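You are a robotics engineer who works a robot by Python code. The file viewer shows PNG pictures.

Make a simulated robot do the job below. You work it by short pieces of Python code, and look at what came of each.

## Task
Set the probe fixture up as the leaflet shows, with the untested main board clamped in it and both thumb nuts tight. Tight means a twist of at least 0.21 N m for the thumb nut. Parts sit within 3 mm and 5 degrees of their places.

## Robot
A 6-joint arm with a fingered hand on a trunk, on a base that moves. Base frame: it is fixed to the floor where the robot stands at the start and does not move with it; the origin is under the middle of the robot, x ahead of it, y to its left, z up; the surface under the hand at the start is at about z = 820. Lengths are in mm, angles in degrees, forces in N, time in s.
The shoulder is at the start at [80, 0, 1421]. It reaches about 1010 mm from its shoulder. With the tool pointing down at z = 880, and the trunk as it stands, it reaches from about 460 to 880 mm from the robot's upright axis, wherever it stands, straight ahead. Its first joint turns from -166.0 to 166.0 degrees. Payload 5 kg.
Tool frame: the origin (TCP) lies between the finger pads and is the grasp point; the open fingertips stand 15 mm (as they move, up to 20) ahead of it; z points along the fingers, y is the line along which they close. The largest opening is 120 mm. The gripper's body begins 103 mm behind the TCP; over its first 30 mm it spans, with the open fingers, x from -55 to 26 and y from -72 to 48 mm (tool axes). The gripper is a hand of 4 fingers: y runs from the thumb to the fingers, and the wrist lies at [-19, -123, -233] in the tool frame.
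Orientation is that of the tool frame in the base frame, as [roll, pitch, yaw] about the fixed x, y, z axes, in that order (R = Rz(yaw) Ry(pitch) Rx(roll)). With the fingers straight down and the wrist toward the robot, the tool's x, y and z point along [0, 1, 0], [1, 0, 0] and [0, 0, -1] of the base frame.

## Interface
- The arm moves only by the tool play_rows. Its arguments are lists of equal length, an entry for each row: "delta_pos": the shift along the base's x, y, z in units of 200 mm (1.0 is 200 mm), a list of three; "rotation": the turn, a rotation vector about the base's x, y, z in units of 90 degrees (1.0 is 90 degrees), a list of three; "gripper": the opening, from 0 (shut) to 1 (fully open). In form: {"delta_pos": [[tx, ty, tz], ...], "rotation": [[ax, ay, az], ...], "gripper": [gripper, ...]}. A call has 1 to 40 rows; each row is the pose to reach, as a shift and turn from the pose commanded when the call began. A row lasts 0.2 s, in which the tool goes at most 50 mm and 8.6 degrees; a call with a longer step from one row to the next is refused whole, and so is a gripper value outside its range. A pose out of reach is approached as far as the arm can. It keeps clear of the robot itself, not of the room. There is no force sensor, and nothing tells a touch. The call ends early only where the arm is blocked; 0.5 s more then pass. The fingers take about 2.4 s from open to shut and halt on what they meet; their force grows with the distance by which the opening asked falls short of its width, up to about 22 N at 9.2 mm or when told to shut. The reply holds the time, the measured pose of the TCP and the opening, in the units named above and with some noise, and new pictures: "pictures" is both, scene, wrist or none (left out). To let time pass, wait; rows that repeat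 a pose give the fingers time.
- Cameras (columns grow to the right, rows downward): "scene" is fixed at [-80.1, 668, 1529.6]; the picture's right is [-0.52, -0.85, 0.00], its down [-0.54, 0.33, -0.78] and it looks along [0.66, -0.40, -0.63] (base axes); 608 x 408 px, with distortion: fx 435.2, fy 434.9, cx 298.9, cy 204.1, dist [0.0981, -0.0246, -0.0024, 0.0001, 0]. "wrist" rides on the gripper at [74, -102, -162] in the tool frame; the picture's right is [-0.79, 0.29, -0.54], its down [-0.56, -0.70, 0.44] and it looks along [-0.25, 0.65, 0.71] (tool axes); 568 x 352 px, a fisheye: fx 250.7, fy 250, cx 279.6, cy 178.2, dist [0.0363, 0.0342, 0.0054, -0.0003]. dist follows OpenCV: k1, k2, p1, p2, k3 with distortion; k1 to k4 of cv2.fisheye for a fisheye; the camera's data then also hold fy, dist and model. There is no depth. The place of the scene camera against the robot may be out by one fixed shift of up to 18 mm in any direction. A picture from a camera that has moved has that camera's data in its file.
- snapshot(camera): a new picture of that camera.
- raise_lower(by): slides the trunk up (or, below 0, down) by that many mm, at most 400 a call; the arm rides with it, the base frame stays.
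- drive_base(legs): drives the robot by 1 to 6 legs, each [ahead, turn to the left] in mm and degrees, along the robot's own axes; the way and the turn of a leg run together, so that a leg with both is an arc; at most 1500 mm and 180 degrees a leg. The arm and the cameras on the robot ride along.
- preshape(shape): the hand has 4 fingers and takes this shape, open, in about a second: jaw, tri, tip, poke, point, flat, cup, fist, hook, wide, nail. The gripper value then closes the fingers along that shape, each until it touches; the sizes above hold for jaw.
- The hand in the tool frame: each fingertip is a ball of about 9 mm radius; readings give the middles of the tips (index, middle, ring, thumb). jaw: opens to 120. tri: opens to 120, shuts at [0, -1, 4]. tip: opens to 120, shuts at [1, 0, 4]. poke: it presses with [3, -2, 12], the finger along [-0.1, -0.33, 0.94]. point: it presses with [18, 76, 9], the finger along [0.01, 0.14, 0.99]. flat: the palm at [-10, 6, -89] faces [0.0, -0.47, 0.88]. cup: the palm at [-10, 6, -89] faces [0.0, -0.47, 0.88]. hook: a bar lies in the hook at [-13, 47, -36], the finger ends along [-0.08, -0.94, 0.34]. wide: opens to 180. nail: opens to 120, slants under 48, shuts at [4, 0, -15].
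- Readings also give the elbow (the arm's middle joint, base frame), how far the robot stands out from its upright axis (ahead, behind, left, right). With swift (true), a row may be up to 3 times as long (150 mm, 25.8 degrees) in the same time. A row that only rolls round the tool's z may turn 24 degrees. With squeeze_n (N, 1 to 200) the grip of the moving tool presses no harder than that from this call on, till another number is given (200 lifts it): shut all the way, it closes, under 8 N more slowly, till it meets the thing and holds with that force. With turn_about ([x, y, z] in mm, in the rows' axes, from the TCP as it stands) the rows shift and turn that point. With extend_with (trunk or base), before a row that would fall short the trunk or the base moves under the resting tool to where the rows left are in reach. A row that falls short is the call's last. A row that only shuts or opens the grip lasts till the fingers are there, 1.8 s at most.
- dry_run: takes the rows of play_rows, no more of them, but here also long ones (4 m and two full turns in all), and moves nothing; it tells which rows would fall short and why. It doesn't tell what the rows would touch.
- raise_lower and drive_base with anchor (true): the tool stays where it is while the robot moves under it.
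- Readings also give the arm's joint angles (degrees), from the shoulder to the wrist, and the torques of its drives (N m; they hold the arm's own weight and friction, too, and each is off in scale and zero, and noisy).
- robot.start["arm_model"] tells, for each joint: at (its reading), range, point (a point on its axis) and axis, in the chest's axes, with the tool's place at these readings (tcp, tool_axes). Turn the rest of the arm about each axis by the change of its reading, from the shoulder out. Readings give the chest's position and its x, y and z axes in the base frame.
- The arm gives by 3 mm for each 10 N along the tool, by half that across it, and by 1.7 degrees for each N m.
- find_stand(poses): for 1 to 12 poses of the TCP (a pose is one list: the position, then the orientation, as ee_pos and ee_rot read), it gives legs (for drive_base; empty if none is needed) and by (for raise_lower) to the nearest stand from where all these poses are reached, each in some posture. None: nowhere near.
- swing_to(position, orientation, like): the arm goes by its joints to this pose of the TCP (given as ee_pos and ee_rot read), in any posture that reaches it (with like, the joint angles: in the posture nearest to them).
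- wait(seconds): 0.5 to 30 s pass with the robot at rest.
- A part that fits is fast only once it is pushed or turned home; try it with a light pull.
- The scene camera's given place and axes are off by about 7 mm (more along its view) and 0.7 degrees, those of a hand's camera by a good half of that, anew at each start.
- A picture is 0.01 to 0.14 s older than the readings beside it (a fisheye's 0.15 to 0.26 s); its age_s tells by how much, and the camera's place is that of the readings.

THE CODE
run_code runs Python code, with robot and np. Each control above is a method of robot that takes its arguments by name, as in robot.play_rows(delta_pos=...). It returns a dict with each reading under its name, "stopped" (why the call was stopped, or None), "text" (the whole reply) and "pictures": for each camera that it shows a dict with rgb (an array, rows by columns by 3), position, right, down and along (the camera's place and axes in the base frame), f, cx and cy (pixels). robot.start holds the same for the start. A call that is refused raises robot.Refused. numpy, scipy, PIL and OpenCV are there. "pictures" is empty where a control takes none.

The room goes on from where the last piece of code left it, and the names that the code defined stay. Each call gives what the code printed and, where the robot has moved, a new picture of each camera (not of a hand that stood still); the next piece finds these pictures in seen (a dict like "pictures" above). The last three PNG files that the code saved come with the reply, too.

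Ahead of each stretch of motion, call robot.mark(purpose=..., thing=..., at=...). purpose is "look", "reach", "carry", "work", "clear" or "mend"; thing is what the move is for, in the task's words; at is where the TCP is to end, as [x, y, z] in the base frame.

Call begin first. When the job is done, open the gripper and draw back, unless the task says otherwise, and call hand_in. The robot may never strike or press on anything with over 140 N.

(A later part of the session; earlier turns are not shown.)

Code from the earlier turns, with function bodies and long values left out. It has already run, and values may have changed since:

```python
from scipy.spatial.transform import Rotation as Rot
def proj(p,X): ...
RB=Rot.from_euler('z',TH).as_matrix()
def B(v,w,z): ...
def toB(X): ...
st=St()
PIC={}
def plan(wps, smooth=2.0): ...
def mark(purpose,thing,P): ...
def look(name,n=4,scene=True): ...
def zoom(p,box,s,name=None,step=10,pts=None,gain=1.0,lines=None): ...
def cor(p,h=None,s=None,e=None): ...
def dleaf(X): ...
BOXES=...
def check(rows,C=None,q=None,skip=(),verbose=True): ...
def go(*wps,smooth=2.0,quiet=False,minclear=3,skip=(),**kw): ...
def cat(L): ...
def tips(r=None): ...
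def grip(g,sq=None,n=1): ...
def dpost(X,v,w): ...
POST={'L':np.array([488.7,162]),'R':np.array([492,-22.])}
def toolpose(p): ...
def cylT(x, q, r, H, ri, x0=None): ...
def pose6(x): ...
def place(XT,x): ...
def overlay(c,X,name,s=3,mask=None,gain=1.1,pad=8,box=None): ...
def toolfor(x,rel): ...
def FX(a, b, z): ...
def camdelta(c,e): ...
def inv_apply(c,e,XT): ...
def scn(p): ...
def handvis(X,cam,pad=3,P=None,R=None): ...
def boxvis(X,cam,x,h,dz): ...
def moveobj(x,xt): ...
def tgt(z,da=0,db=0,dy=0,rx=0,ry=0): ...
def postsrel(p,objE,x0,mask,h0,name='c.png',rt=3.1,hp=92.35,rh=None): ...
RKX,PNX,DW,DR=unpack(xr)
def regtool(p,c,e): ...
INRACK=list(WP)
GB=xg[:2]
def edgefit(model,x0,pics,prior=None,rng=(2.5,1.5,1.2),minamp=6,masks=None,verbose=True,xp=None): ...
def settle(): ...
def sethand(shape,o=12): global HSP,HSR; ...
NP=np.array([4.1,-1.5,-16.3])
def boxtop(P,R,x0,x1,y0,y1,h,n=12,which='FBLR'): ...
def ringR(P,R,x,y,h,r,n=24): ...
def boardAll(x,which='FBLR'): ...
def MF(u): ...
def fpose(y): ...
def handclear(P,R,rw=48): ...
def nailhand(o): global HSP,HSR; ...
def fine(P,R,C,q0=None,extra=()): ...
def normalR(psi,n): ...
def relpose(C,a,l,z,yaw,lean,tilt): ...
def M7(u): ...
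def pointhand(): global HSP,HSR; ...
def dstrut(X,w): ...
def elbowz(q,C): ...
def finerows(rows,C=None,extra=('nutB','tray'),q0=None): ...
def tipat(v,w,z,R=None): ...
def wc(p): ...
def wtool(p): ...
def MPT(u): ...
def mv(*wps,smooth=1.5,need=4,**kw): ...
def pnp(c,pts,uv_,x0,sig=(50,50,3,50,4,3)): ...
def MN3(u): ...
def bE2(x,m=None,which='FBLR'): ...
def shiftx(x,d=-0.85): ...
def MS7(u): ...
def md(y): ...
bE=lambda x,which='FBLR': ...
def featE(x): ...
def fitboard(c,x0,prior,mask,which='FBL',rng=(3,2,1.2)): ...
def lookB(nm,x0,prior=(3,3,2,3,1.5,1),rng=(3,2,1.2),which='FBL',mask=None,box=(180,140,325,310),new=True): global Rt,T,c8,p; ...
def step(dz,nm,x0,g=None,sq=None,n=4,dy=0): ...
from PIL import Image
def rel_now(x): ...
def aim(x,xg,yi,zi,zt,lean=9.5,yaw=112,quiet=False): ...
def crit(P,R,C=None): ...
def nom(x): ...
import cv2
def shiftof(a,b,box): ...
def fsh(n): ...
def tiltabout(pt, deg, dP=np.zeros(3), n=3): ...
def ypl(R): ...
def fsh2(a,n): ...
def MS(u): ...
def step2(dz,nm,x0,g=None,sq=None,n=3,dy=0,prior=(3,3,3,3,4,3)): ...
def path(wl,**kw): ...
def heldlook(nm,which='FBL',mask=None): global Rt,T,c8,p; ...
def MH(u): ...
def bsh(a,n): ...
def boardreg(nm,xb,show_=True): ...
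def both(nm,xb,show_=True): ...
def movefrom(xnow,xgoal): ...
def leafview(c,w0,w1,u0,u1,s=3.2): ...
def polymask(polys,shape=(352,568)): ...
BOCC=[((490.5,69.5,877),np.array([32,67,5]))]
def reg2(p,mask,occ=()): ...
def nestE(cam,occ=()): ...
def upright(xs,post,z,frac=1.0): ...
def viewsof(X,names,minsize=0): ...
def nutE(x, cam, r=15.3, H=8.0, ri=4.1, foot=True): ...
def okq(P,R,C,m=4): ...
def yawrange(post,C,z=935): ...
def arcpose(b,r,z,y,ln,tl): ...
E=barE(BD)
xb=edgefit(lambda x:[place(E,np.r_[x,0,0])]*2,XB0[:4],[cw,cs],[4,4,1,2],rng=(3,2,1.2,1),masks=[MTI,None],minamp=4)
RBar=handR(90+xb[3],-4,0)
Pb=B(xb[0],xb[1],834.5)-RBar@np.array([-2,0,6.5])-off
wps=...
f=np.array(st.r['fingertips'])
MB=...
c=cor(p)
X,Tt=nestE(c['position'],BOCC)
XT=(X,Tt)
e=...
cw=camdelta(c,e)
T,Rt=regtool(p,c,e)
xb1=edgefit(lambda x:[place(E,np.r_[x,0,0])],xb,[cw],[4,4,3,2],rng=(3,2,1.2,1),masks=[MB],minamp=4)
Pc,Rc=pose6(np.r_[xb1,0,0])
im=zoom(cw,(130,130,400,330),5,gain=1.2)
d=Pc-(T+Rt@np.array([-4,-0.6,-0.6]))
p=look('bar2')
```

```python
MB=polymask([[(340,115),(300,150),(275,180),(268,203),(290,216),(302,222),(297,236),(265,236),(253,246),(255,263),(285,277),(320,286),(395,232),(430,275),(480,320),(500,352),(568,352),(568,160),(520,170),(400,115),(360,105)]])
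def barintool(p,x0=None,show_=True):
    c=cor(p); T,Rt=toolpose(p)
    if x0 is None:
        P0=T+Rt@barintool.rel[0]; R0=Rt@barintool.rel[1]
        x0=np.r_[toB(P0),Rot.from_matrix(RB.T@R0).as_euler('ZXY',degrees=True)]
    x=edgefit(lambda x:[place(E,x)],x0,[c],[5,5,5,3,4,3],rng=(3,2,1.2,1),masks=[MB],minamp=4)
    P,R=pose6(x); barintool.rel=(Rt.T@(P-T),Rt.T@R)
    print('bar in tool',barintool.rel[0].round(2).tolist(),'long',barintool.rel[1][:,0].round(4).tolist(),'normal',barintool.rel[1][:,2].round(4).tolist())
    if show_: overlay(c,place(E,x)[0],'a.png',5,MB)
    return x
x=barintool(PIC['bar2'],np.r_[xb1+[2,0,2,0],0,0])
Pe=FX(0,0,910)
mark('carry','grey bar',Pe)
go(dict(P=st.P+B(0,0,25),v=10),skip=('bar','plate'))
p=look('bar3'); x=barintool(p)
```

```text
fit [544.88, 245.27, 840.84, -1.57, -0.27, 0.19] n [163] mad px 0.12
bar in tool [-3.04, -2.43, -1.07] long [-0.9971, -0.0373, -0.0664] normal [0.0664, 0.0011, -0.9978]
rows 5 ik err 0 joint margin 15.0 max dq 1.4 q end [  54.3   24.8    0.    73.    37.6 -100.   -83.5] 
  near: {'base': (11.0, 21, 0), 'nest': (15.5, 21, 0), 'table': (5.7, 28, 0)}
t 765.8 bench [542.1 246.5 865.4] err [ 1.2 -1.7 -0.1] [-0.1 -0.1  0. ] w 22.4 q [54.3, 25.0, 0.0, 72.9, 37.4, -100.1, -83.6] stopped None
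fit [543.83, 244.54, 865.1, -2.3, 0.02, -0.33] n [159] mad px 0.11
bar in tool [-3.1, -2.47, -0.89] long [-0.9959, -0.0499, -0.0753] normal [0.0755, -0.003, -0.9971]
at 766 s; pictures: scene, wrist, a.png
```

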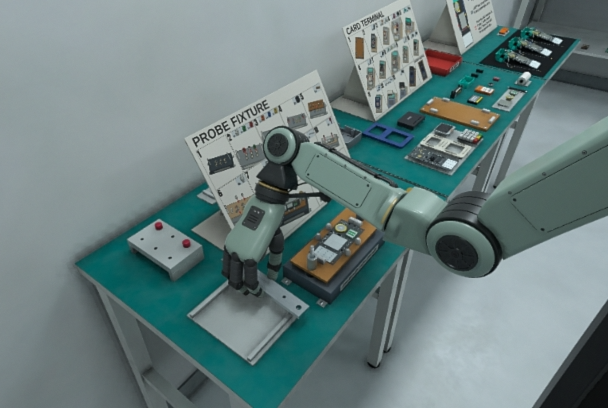

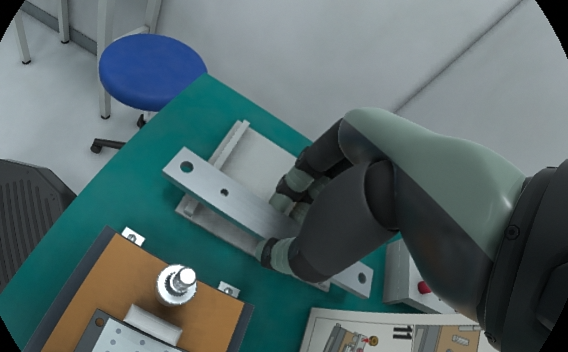

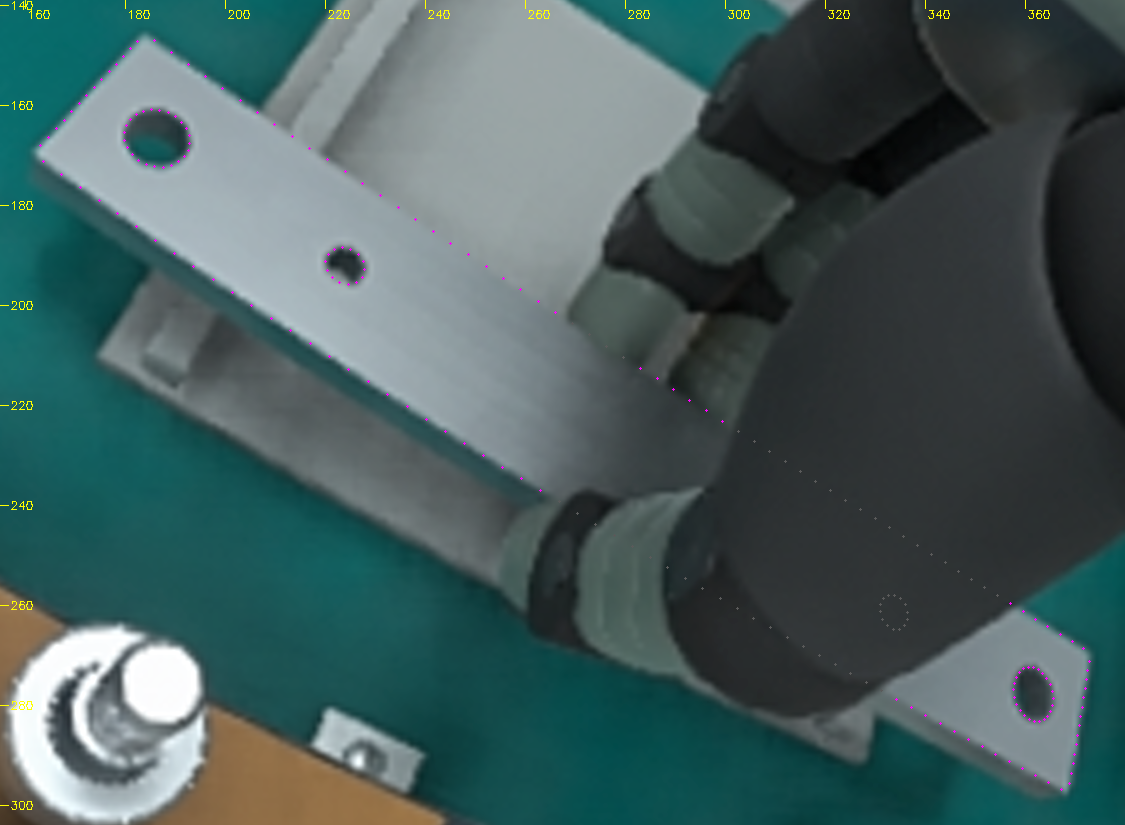

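```python
Pt,Rt_=toolfor(tgt(945),barintool.rel); Pt=Pt-B(1.5,-1,-2.6)
print(toB(Pt),ypl(Rt_))
def slerp(R0,R1,t): return Rot.from_rotvec(Rot.from_matrix(R1@R0.T).as_rotvec()*t).as_matrix()@R0
wps=[dict(P=B(540,243,930),R=slerp(st.R,Rt_,0.06),v=30),dict(P=B(525,205,962),R=slerp(st.R,Rt_,0.35),v=30),dict(P=Pt+B(3,10,14),R=slerp(st.R,Rt_,0.95)),dict(P=Pt,R=Rt_,v=10)]
rows=plan(wps); sethand('jaw',26)
def barclear(rows):
    pts=np.array([[x,y,-8] for x in np.linspace(-105,105,43) for y in (-15,0,15)]); out=[]
    for P,R,g in rows:
        X=toB(P+B(1.5,-1,-2.6)+(barintool.rel[0]+pts@barintool.rel[1].T)@R.T)
        out.append((round(float(dpost(X,*POST['L']).min())),round(float(dpost(X,*POST['R']).min())),round(float(dleaf(X).min()))))
    print(out)
barclear(rows); check(rows,skip=('bar','plate'))
go(*wps,skip=('bar','plate'))
del BOXES['bar']
settle()
p=look('bar4'); x=barintool(p)
```

```text
[491.4  74.1 946.9] [ 4.  -4.3  0.2]
[(65, 250, 16), (65, 249, 11), (64, 247, 16), (60, 239, 26), (52, 225, 34), (44, 207, 45), (36, 184, 56), (26, 156, 67), (20, 127, 78), (20, 99, 90), (19, 72, 103), (19, 47, 116), (19, 26, 130), (18, 18, 142), (12, 12, 148), (7, 7, 149), (5, 5, 150)]
rows 17 ik err 0 joint margin 9.5 max dq 6.1 q end [ 70.3   1.    0.  120.2  15.4 -87.1 -14.9] 
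  near: {'postL': (16.5, 19, 8), 'nest': (34.6, 21, 0)}
rows 17 ik err 0 joint margin 9.5 max dq 6.1 q end [ 70.3   1.    0.  120.2  15.4 -87.1 -14.9] 
  near: {'postL': (16.5, 19, 8), 'nest': (34.6, 21, 0)}
t 769.6 bench [492.3  72.6 947.5] err [ 0.9 -1.5  0.6] [-0.3  0.1  0.2] w 22.2 q [70.2, 1.4, 0.0, 120.1, 15.1, -87.5, -15.0] stopped None
fit [490.61, 69.3, 948.17, -88.05, -0.27, -0.14] n [163] mad px 0.11
bar in tool [-3.61, -2.52, -0.91] long [-0.9967, -0.0384, -0.072] normal [0.0721, -0.0013, -0.9974]
at 770 s; pictures: scene, wrist, a.png
```

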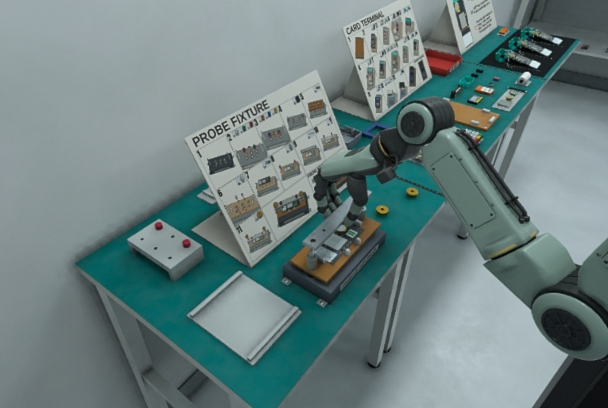

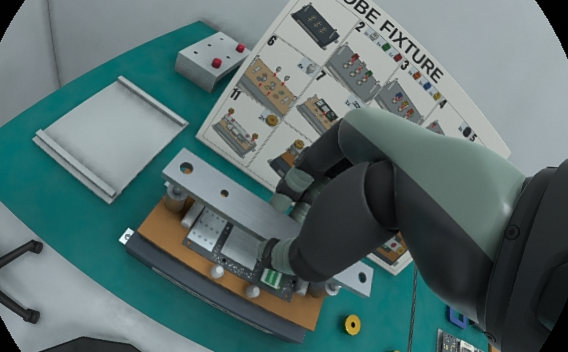

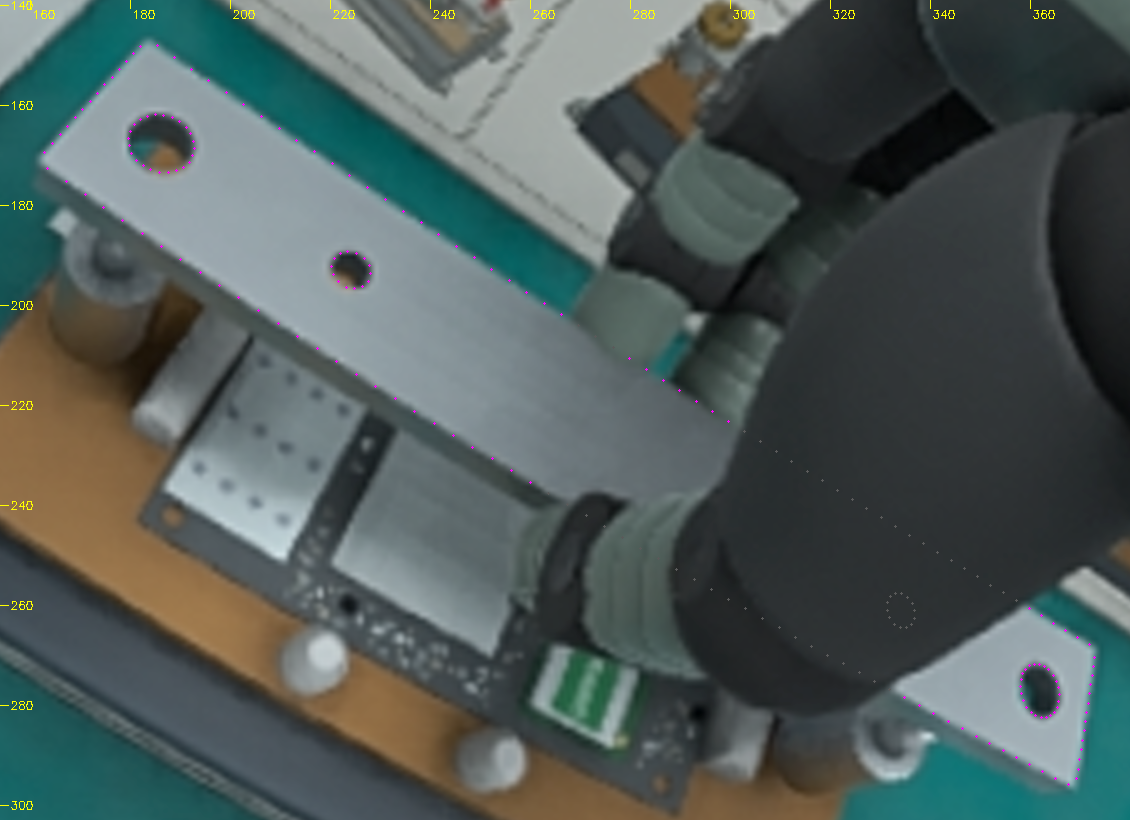

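```python
def jf2(p,x0,mask=MB,spz=(872.8,29.5),e0=(0,0,-2.5,0,0,0),rng=(3.5,2,1.3,1)):
    cs=[cor(p),scn(p)]; sel=[]
    for j,c in enumerate(cs):
        cam=c['position']; 
        X,T=cat([nestE(cam,BOCC)]+[cylT([*POST[k],spz[0],0,0],c,10,spz[1],5.1) for k in 'LR'])
        v1=boxvis(X,cam,x0,[105.5+2,15.2+2,5.5],-4)
        Xo=place(E,x0)[0]; v2=np.ones(len(Xo),bool)
        if j==1: v1&=handvis(X,cam,P=p['cmd'][0],R=p['cmd'][1]); v2&=handvis(Xo,cam,P=p['cmd'][0],R=p['cmd'][1])
        sel.append(((X[v1],T[v1]),v2))
    def model(x):
        out=[]
        for j,c in enumerate(cs):
            Xo,To=place(E,x[:6]); out.append(inv_apply(c,x[6+6*j:12+6*j],cat([sel[j][0],(Xo[sel[j][1]],To[sel[j][1]])])))
        return out
    x=edgefit(model,np.r_[x0,e0,np.zeros(6)],cs,[4,4,4,2,2,2]+[2,2,2,.15,.15,.15]+[.4,.4,.4,.02,.02,.02],rng=rng,masks=[mask,None],minamp=4,verbose=False)
    M=model(x); overlay(cs[0],M[0][0],'a.png',4,mask,gain=1.2); overlay(cs[1],M[1][0],'b.png',8,gain=1.3)
    print('obj',x[:6].round(2).tolist(),'ew',x[6:12].round(2).tolist(),'es',x[12:].round(2).tolist(),[len(a) for a in edgefit.pts])
    P,R=pose6(x[:6])
    print(' hole-post (v,w,z): L',(toB(P-92.35*R[:,0])-[*POST['L'],0]).round(2).tolist(),'R',(toB(P+92.35*R[:,0])-[*POST['R'],0]).round(2).tolist())
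    return x[:6]
xj=jf2(p,x-[0,0,2.5,0,0,0])
```

```text
obj [491.11, 69.05, 945.41, -88.23, -0.26, -0.37] ew [0.9, 0.03, -2.21, -0.06, 0.15, -0.06] es [0.1, 0.45, -0.18, 0.03, 0.0, -0.0] [365, 331]
 hole-post (v,w,z): L [-0.62, -0.8, 944.82] R [1.53, -0.71, 946.0]
at 770 s; pictures: a.png, b.png
```

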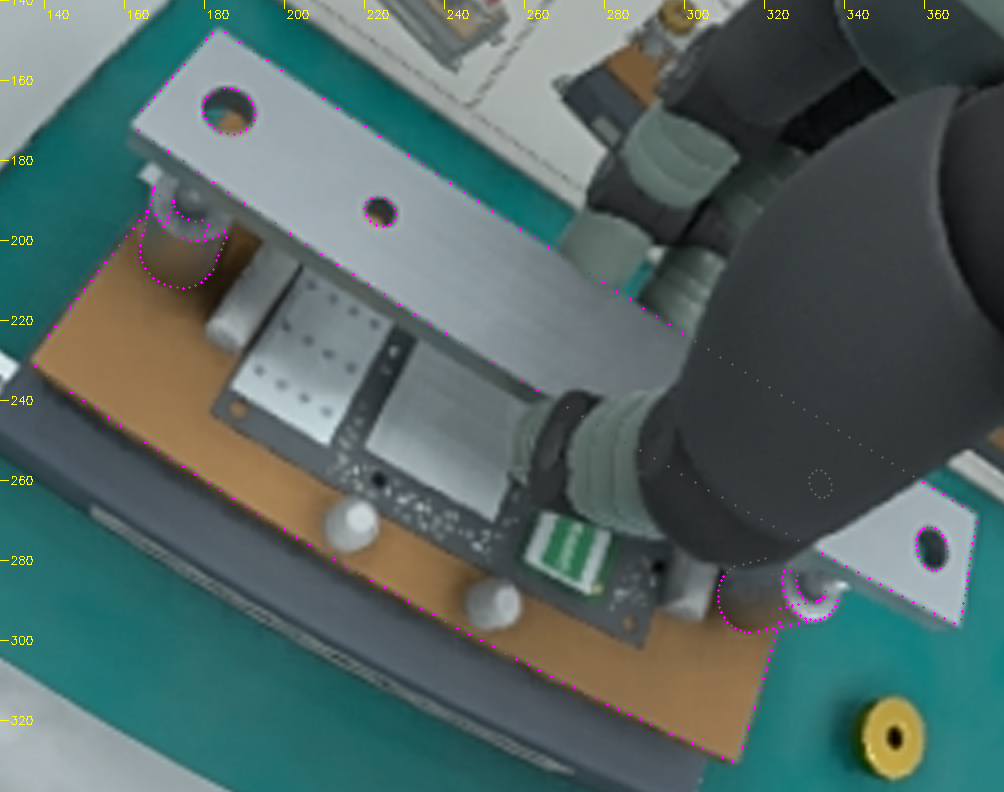

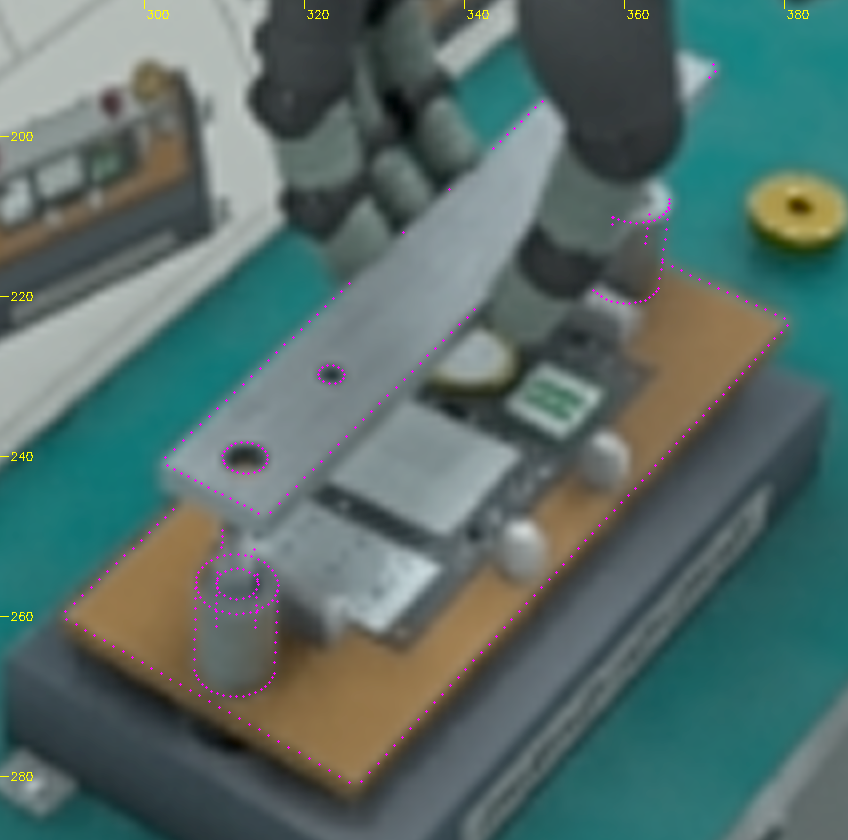

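```python
def bt(z,dv=0,dw=0,dy=0): 
    m=(np.array(POST['L'])+POST['R'])/2; d=np.array(POST['R'])-POST['L']; return [m[0]+dv,m[1]+dw,z,np.degrees(np.arctan2(d[1],d[0]))+dy,0,0]
print(bt(0))
w1=moveobj(xj,bt(941)); w2=moveobj(xj,bt(923.5))
go(dict(**w1,v=4,n=1),dict(**w2,v=5),smooth=1.0,skip=('plate',))
settle()
p=look('bar5'); x=barintool(p,show_=False)
xj=jf2(p,x-[0,0,2.5,0,0,0])
xx,y=postsrel(p,E,x,MB,6.1,rh=5.3)
```

```text
[np.float64(490.65491909406575), np.float64(69.80826992253195), 0, np.float64(-88.89482591649194), 0, 0]
rows 6 ik err 0 joint margin 27.0 max dq 0.9 q end [ 70.3  -0.5   0.  117.8  15.4 -83.  -15.2] 
  near: {'nest': (34.5, 28, 5), 'wpBR': (21.6, 28, 5), 'wpFL': (24.8, 19, 5), 'wpBL': (22.6, 20, 5), 'wpFR': (28.7, 19, 5), 'board': (27.0, 28, 5)}
t 771.8 bench [492.1  75.1 925.5] err [1.1 0.3 0.4] [ 0.1  0.3 -0.1] w 22.2 q [70.3, -0.1, 0.0, 117.6, 15.3, -83.6, -14.9] stopped None
fit [491.23, 67.72, 924.76, -88.14, -0.44, 1.1] n [157] mad px 0.12
bar in tool [-4.01, -2.48, -0.65] long [-0.9978, -0.0222, -0.0628] normal [0.0628, 0.0019, -0.998]
obj [490.25, 69.57, 922.93, -88.19, -0.36, 1.0] ew [-1.44, 1.19, -1.54, 0.01, 0.07, 0.03] es [0.04, 0.44, -0.33, 0.03, 0.01, 0.0] [274, 249]
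 hole-post (v,w,z): L [-1.53, -0.3, 924.54] R [0.73, -0.17, 921.32]
obj [491.22, 67.72, 924.77, -88.13, -0.46, 1.11] posts minus holes: L back -1.54, R back -0.34, left 0.79, top 7.48 r 3.16 4.10
at 772 s; pictures: scene, wrist, a.png, b.png, c.png
```

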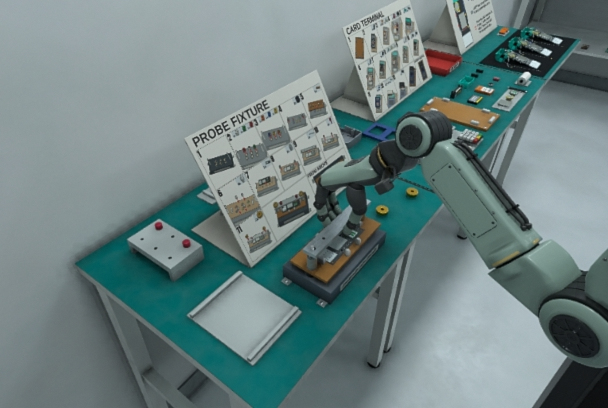

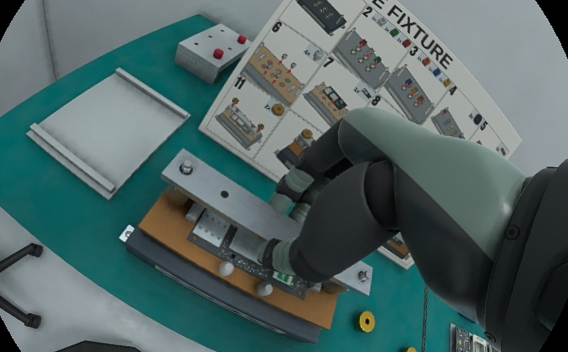

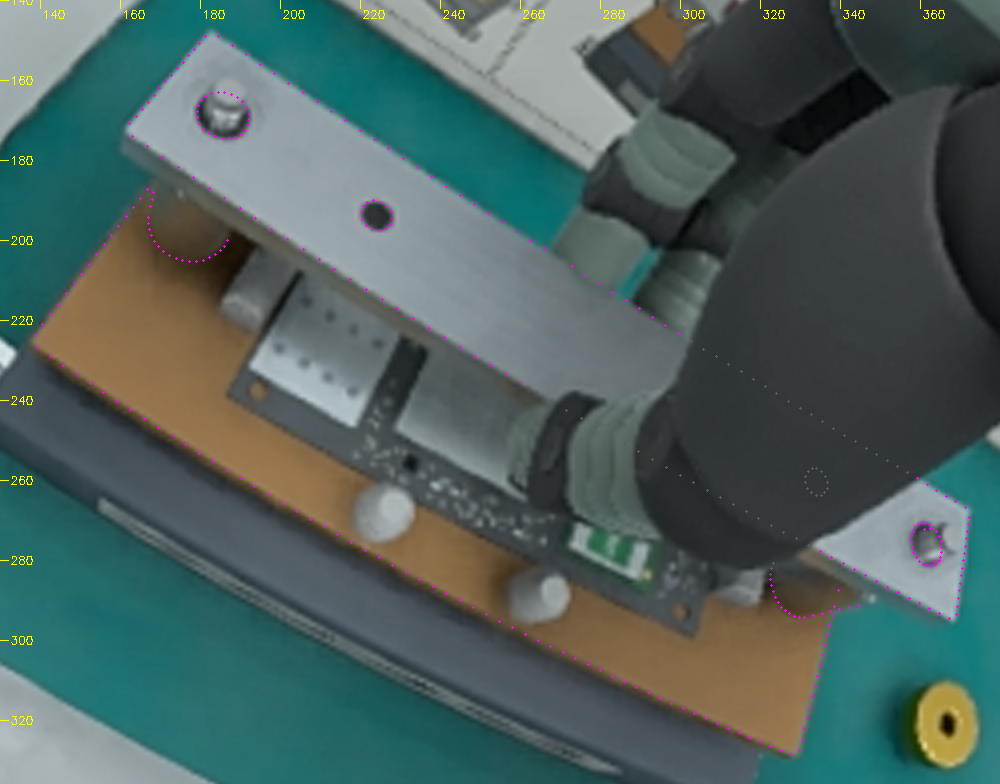

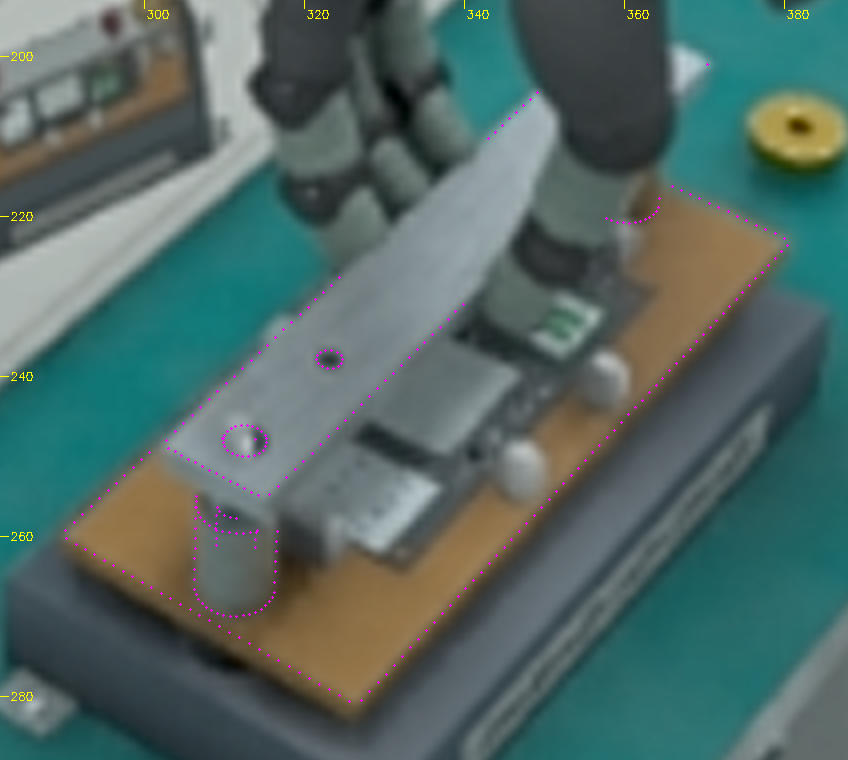

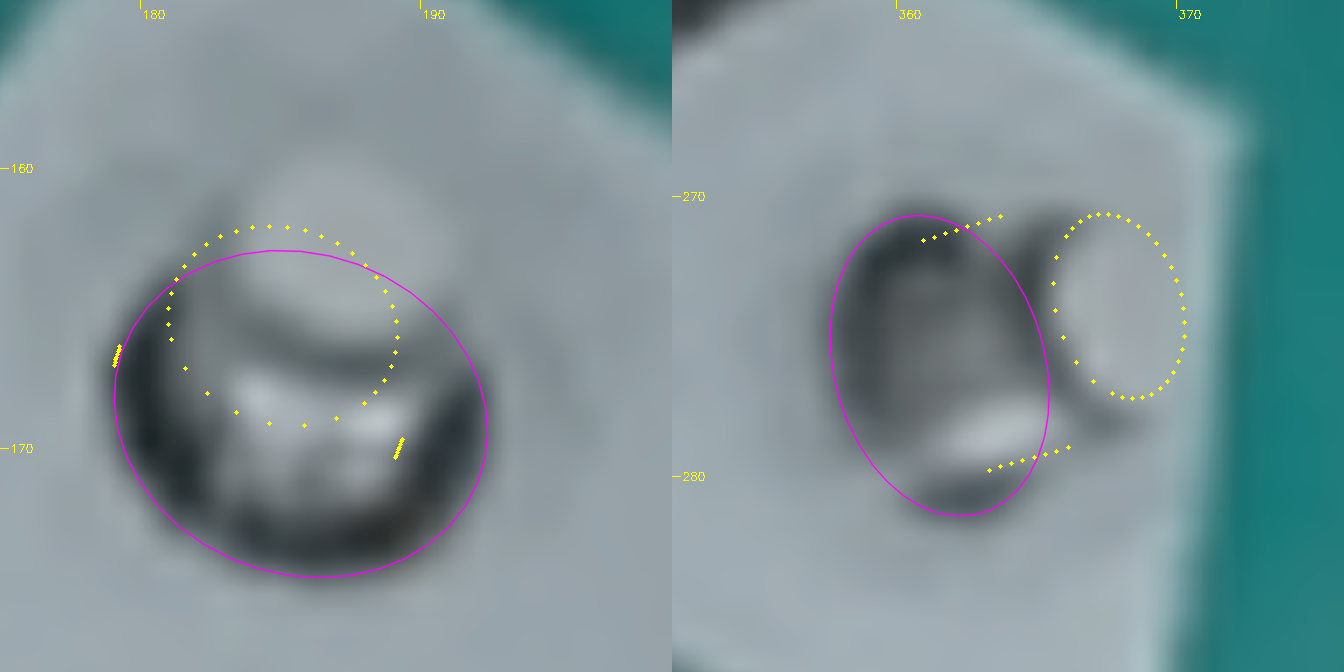

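```python
w1=moveobj(xj,bt(921.5)); w2=moveobj(xj,bt(910.3))
go(dict(**w1,v=4,n=1.5),dict(**w2,v=3),smooth=1.0,skip=('plate',))
settle()
p=look('bar6'); x=barintool(p,show_=False)
xj=jf2(p,x-[0,0,2.5,0,0,0])
c=cor(p); Image.fromarray(np.hstack([zoom(c,(165,145,205,185),16,gain=1.2),zoom(c,(342,255,382,295),16,gain=1.2)])).save('c.png')
```

```text
rows 7 ik err 0 joint margin 29.0 max dq 0.8 q end [ 69.4  -1.6   0.  116.7  14.  -80.  -14.9] 
  near: {'nest': (22.1, 28, 6), 'stopR': (31.8, 32, 6), 'wpBR': (10.3, 28, 6), 'wpFL': (13.9, 19, 6), 'wpBL': (10.4, 20, 6), 'wpFR': (19.7, 19, 6), 'board': (14.6, 28, 6)}
t 774.6 bench [491.5  73.6 913.4] err [ 0.1 -1.5  1. ] [0.1 0.  0.1] w 21.5 q [69.7, -1.4, 0.0, 116.7, 14.2, -80.3, -15.1] stopped None
fit [490.03, 68.26, 913.14, -88.89, 0.05, 0.17] n [152] mad px 0.12
bar in tool [-3.68, -2.62, -0.91] long [-0.9976, -0.0275, -0.0639] normal [0.0638, 0.0056, -0.9979]
obj [490.19, 69.73, 911.22, -89.03, 0.29, -0.05] ew [-0.59, 1.0, -1.67, 0.06, -0.03, 0.03] es [0.09, 0.37, -0.21, 0.02, 0.0, 0.0] [274, 243]
 hole-post (v,w,z): L [-0.25, -0.09, 911.14] R [-0.69, -0.06, 911.29]
at 775 s; pictures: scene, wrist, a.png, b.png, c.png
```

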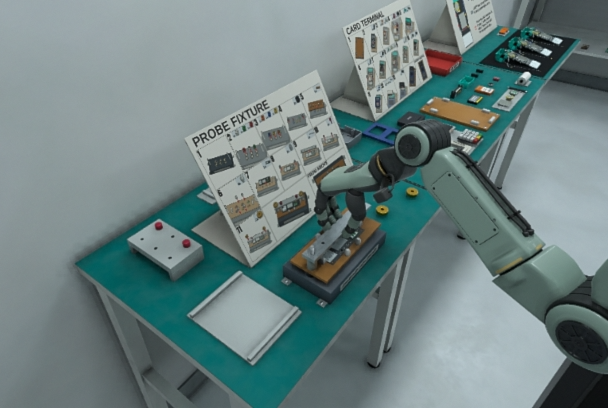

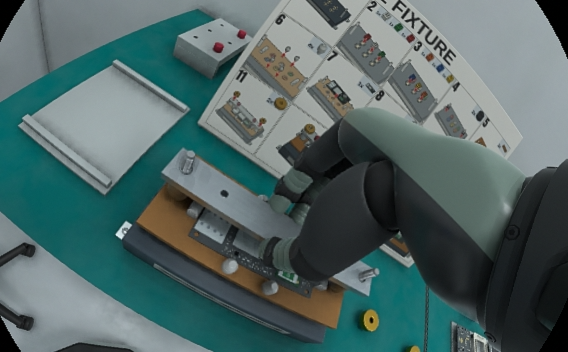

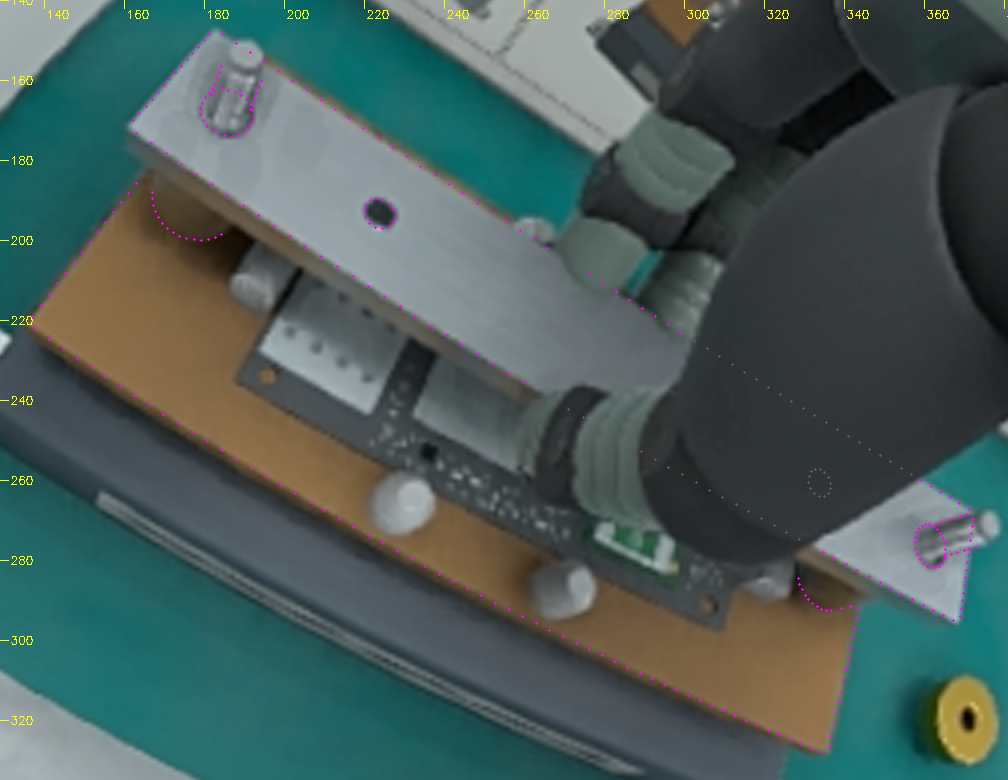

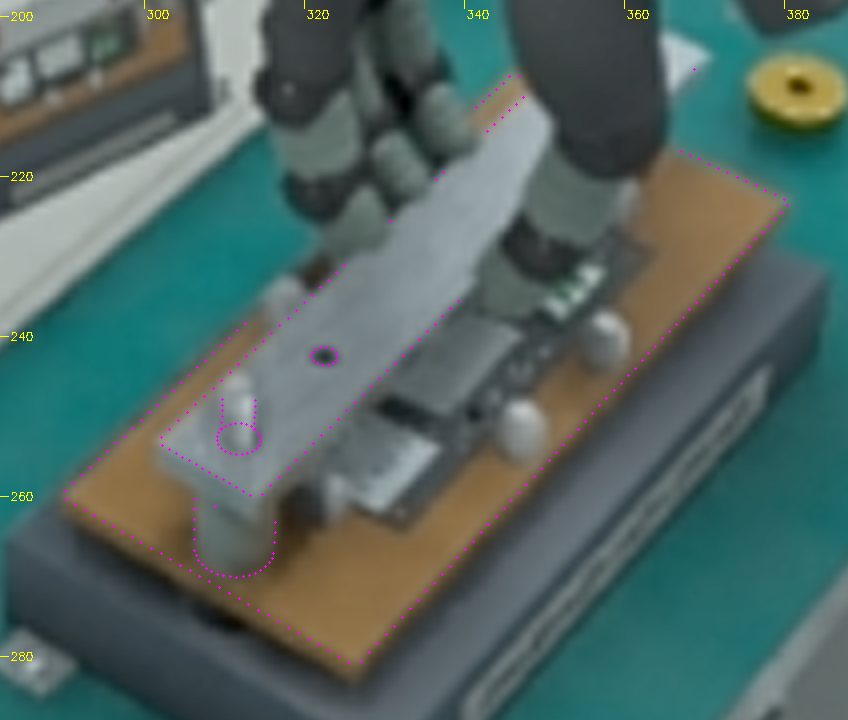

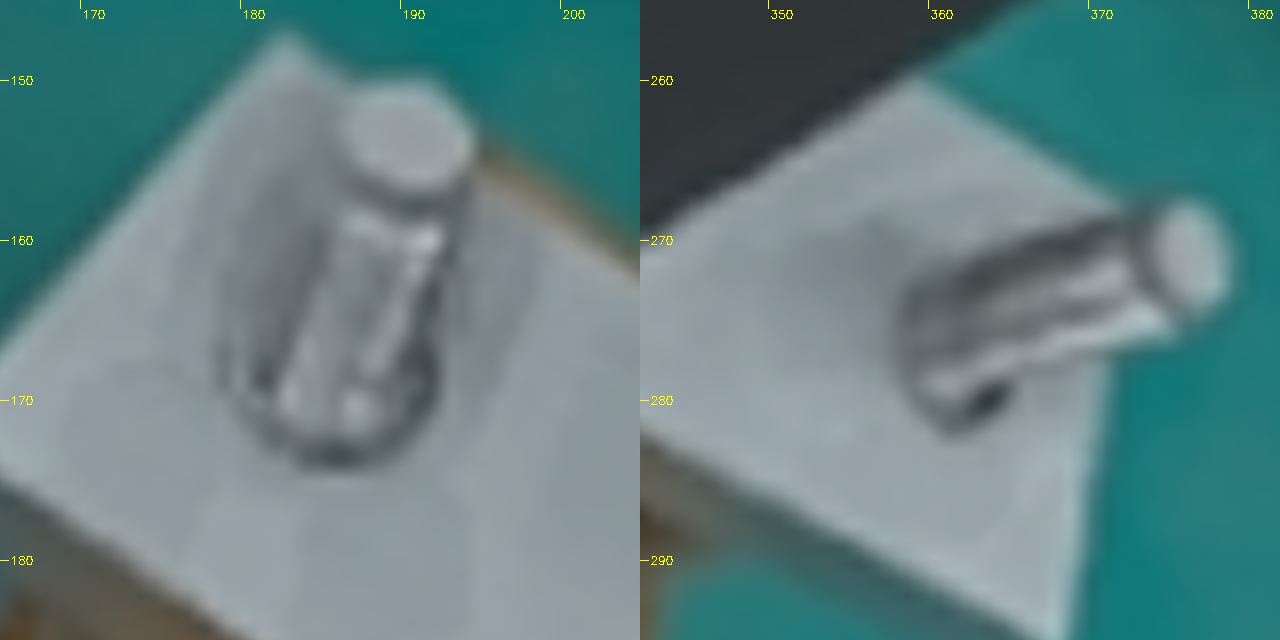

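```python
mark('clear','grey bar',st.P+B(0,0,60))
go(dict(P=st.P-B(0,0,0.8),n=1),smooth=1.0,skip=('plate',),quiet=True) if False else None
grip(0.42)
p=look('bar7'); x=barintool(p,show_=False)
xj=jf2(p,x-[0,0,2.5,0,0,0])
print(DR,NP)
```

```text
t 776.7 bench [491.   74.6 912.2] err [-0.4 -0.6 -0.2] [0.1 0.  0.1] w 49.6 q [69.6, -1.5, 0.0, 116.6, 14.1, -80.2, -15.1] stopped None
fit [490.23, 67.95, 913.49, -89.08, 0.17, 0.22] n [145] mad px 0.12
bar in tool [-4.1, -2.46, -1.92] long [-0.9977, -0.0289, -0.0606] normal [0.0605, 0.0045, -0.9982]
obj [490.05, 69.95, 911.18, -89.16, 0.58, -0.02] ew [-0.99, 1.17, -1.91, 0.07, 0.02, 0.1] es [0.11, 0.34, -0.26, 0.02, 0.0, 0.0] [266, 244]
 hole-post (v,w,z): L [-0.18, 0.13, 911.15] R [-1.03, 0.15, 911.21]
[ 7.8 10.8] [  4.1  -1.5 -16.3]
at 777 s; pictures: scene, wrist, a.png, b.png
```

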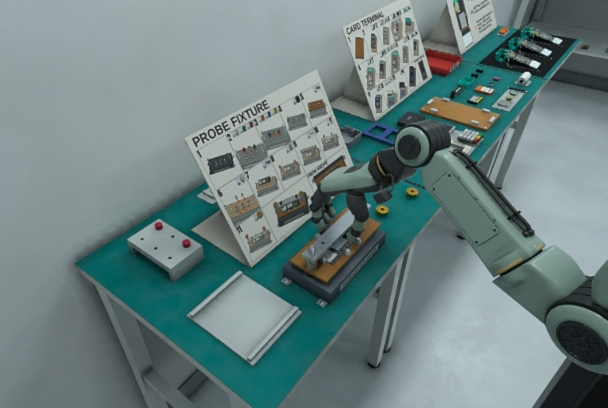

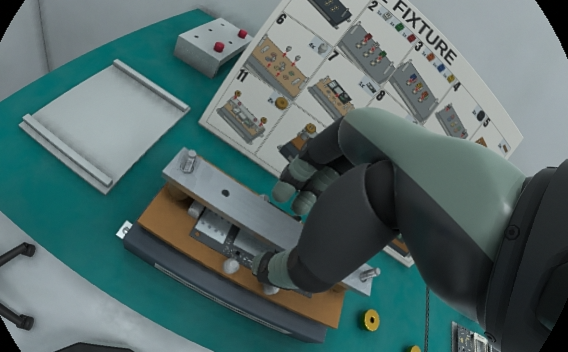

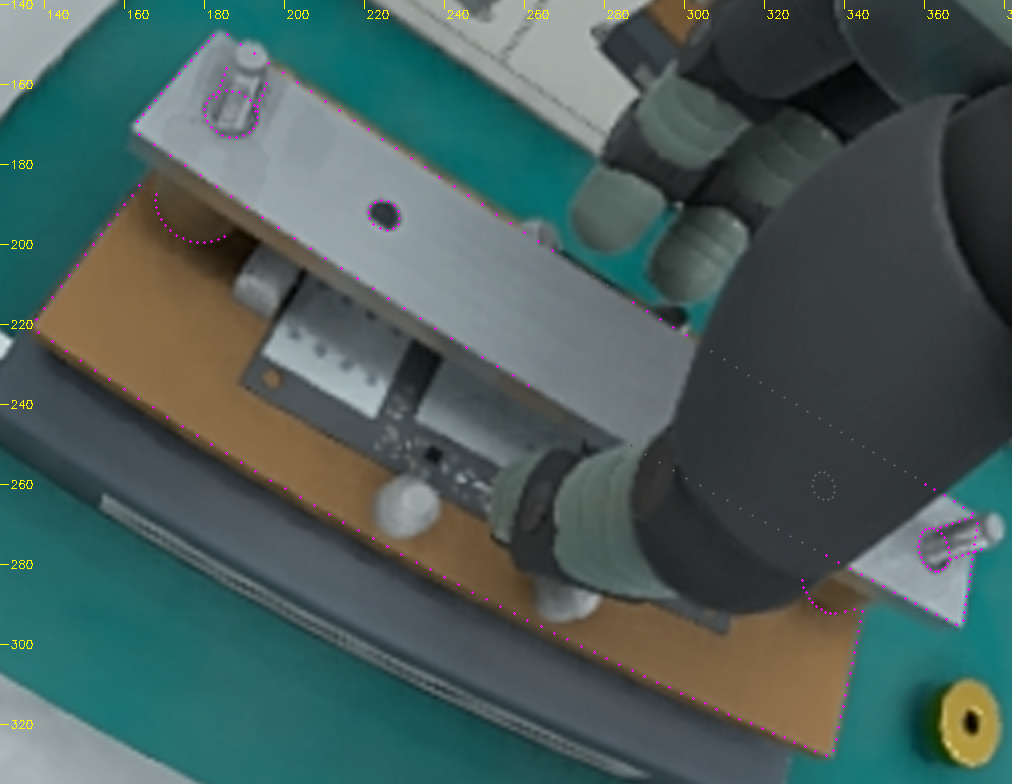

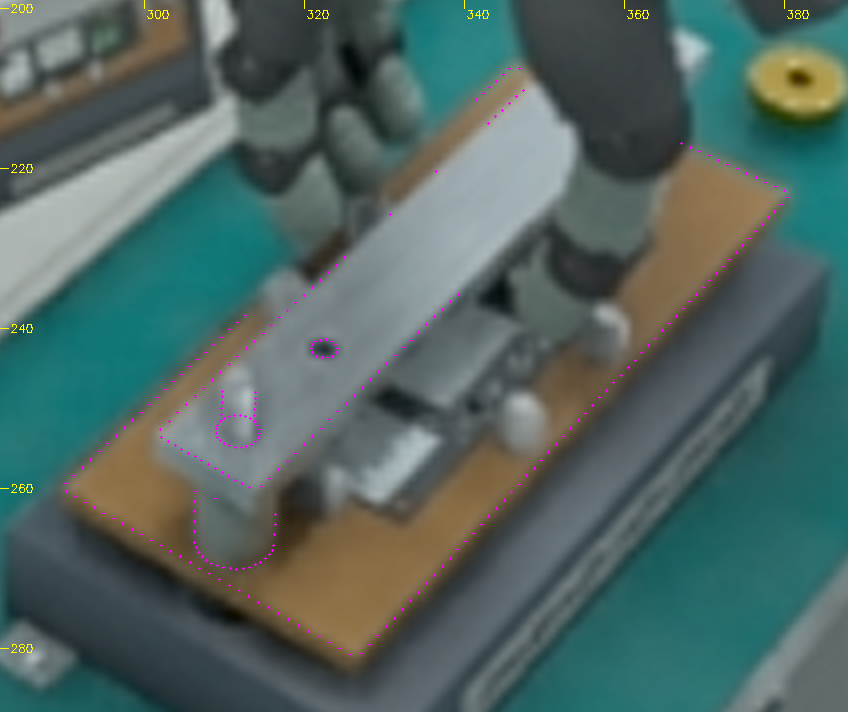

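```python
XBAR=xj.copy()
for k in ['M%d'%i for i in range(1,14)]+['PC%d'%i for i in range(1,7)]+['PD%d'%i for i in range(1,7)]:
    p=PIC[k]; r=p['r']; f=np.array(r['fingertips']); print(k,r['time_s'],toB(p['cmd'][0]),ypl(p['cmd'][1]),r['gripper_width'],f[0],f[3],round(r['chest position'][2]))
ks=['PC1','PC2','PC3','PC5','PD1','PD2','PD3','PD5']
ims=[zoom(PIC[k],(250,170,330,250),4.5,gain=1.3) for k in ks]
Image.fromarray(np.vstack([np.hstack(ims[:4]),np.hstack(ims[4:])])).save('a.png')
Image.fromarray(PIC['PD2']['rgb']).resize((1136,704),Image.BICUBIC).save('b.png')
print(RKX,PNX,INRACK,GB)
```

```text
M1 402.6 [646. 286. 862.] [-46.   0.   0.] 16.0 [  4.8  16.4 -14.7] [  3.7 -18.4 -15.5] 1373
M2 406.9 [658.  301.1 857.3] [47.  0.  0.] 52.1 [  1.9  35.3 -11.1] [  2.3 -37.5 -12.8] 1373
M3 409.2 [675.4 319.  858.5] [47.  0.  0.] 101.1 [-0.3 59.7  4.6] [ -0.4 -60.7   3.1] 1373
M4 412.6 [682.9 323.3 866.9] [ 45.   0. -20.] 101.1 [-0.3 59.7  4.6] [ -0.4 -60.7   3.1] 1373
M5 415.7 [683.9 324.5 864.8] [ 45.  -0. -20.] 98.3 [-0.3 59.7  4.6] [  0.6 -57.3   4.4] 1374
M6 422.4 [658.6 297.4 832.4] [-49.4   0.    0. ] 19.0 [  4.1  18.4 -15.2] [  3.1 -19.1 -17.6] 1374
M7 424.7 [658.6 298.4 814.4] [-48.    0.   -1.5] 8.7 [  4.6  11.4 -15.2] [  3.2 -15.4 -18.1] 1374
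M8 426.3 [658.6 298.4 828.4] [-48.    0.   -1.5] 5.5 [  5.2  10.9 -15.5] [  2.8 -13.3 -16. ] 1374
M9 430.1 [652.1 294.8 851.6] [-48.    0.   -1.5] 5.5 [  5.2  10.9 -15.5] [  3.1 -14.1 -16.8] 1240
M10 437.8 [460.5  94.1 906.4] [121.6  93.8  10.6] 5.5 [  5.2  10.9 -15.5] [  3.1 -14.1 -16.8] 1240
M11 440.0 [461.1  95.2 892. ] [121.6  93.8  10.6] 5.5 [  5.2  10.9 -15.5] [  3.1 -14.1 -16.8] 1240
M12 440.8 [461.3  95.  889.3] [121.6  93.8  10.6] 5.5 [  5.2  10.9 -15.5] [  3.1 -14.1 -16.8] 1240
M13 444.5 [461.3  95.  917.3] [121.6  93.8  10.6] 21.1 [  4.2  20.  -13.6] [  3.  -21.  -16.1] 1240
PC1 452.5 [830.6 311.2 878.2] [ 3.  0. -2.] 21.1 [  4.2  20.  -13.6] [  3.  -21.  -16.1] 1370
PC2 455.4 [830.4 311.3 854.7] [ 3. -0. -2.] 6.8 [  5.7  10.8 -15.2] [  2.9 -15.9 -17.1] 1370
PC3 457.4 [830.4 311.3 880.7] [ 3.  0. -2.] 5.3 [  5.9  10.1 -14.1] [  3.3 -15.6 -16. ] 1370
PC4 462.2 [529.3  88.  885.9] [27.  0. -2.] 5.3 [  5.9  10.1 -14.1] [  3.3 -15.6 -16. ] 1370
PC5 464.0 [528.6  88.  876.1] [27. -0. -2.] 5.3 [  5.9  10.1 -14.1] [  3.3 -15.6 -16. ] 1370
PC6 468.2 [528.7  88.1 897.1] [27. -0. -2.] 21.7 [  3.9  20.5 -15.5] [  2.9 -20.4 -16.9] 1370
PD1 472.6 [783.7 264.8 879.4] [-43.   0.  -2.] 21.7 [  3.9  20.5 -15.5] [  2.9 -20.4 -16.9] 1370
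PD2 475.5 [783.1 265.1 854.5] [-43.   0.  -2.] 6.5 [  5.1  11.2 -14.2] [  3.4 -15.7 -17.1] 1370
PD3 477.3 [783.1 265.1 880.5] [-43.   0.  -2.] 5.8 [  5.1  11.2 -14.2] [  3.7 -15.5 -16.9] 1370
PD4 482.5 [456.5  45.9 885.3] [22.  0. -2.] 5.7 [  5.1  11.2 -14.2] [  2.6 -14.7 -15.6] 1370
PD5 484.1 [456.2  46.2 876.3] [22.  0. -2.] 5.7 [  5.1  11.2 -14.2] [  2.6 -14.7 -15.6] 1370
PD6 488.5 [456.2  46.3 915.1] [22.  0. -2.] 20.1 [  4.3  18.6 -13.9] [  3.1 -20.1 -16.7] 1370
[785.5 292.  858.8   1.2 140.6  84.5] [[739.8 313.7]
 [785.1 314.7]
 [830.1 315.7]
 [786.  269.4]
 [740.9 268.3]
 [831.3 270.3]] ['r1', 'r2'] [784.3 371.2]
at 777 s; pictures: a.png, b.png
```

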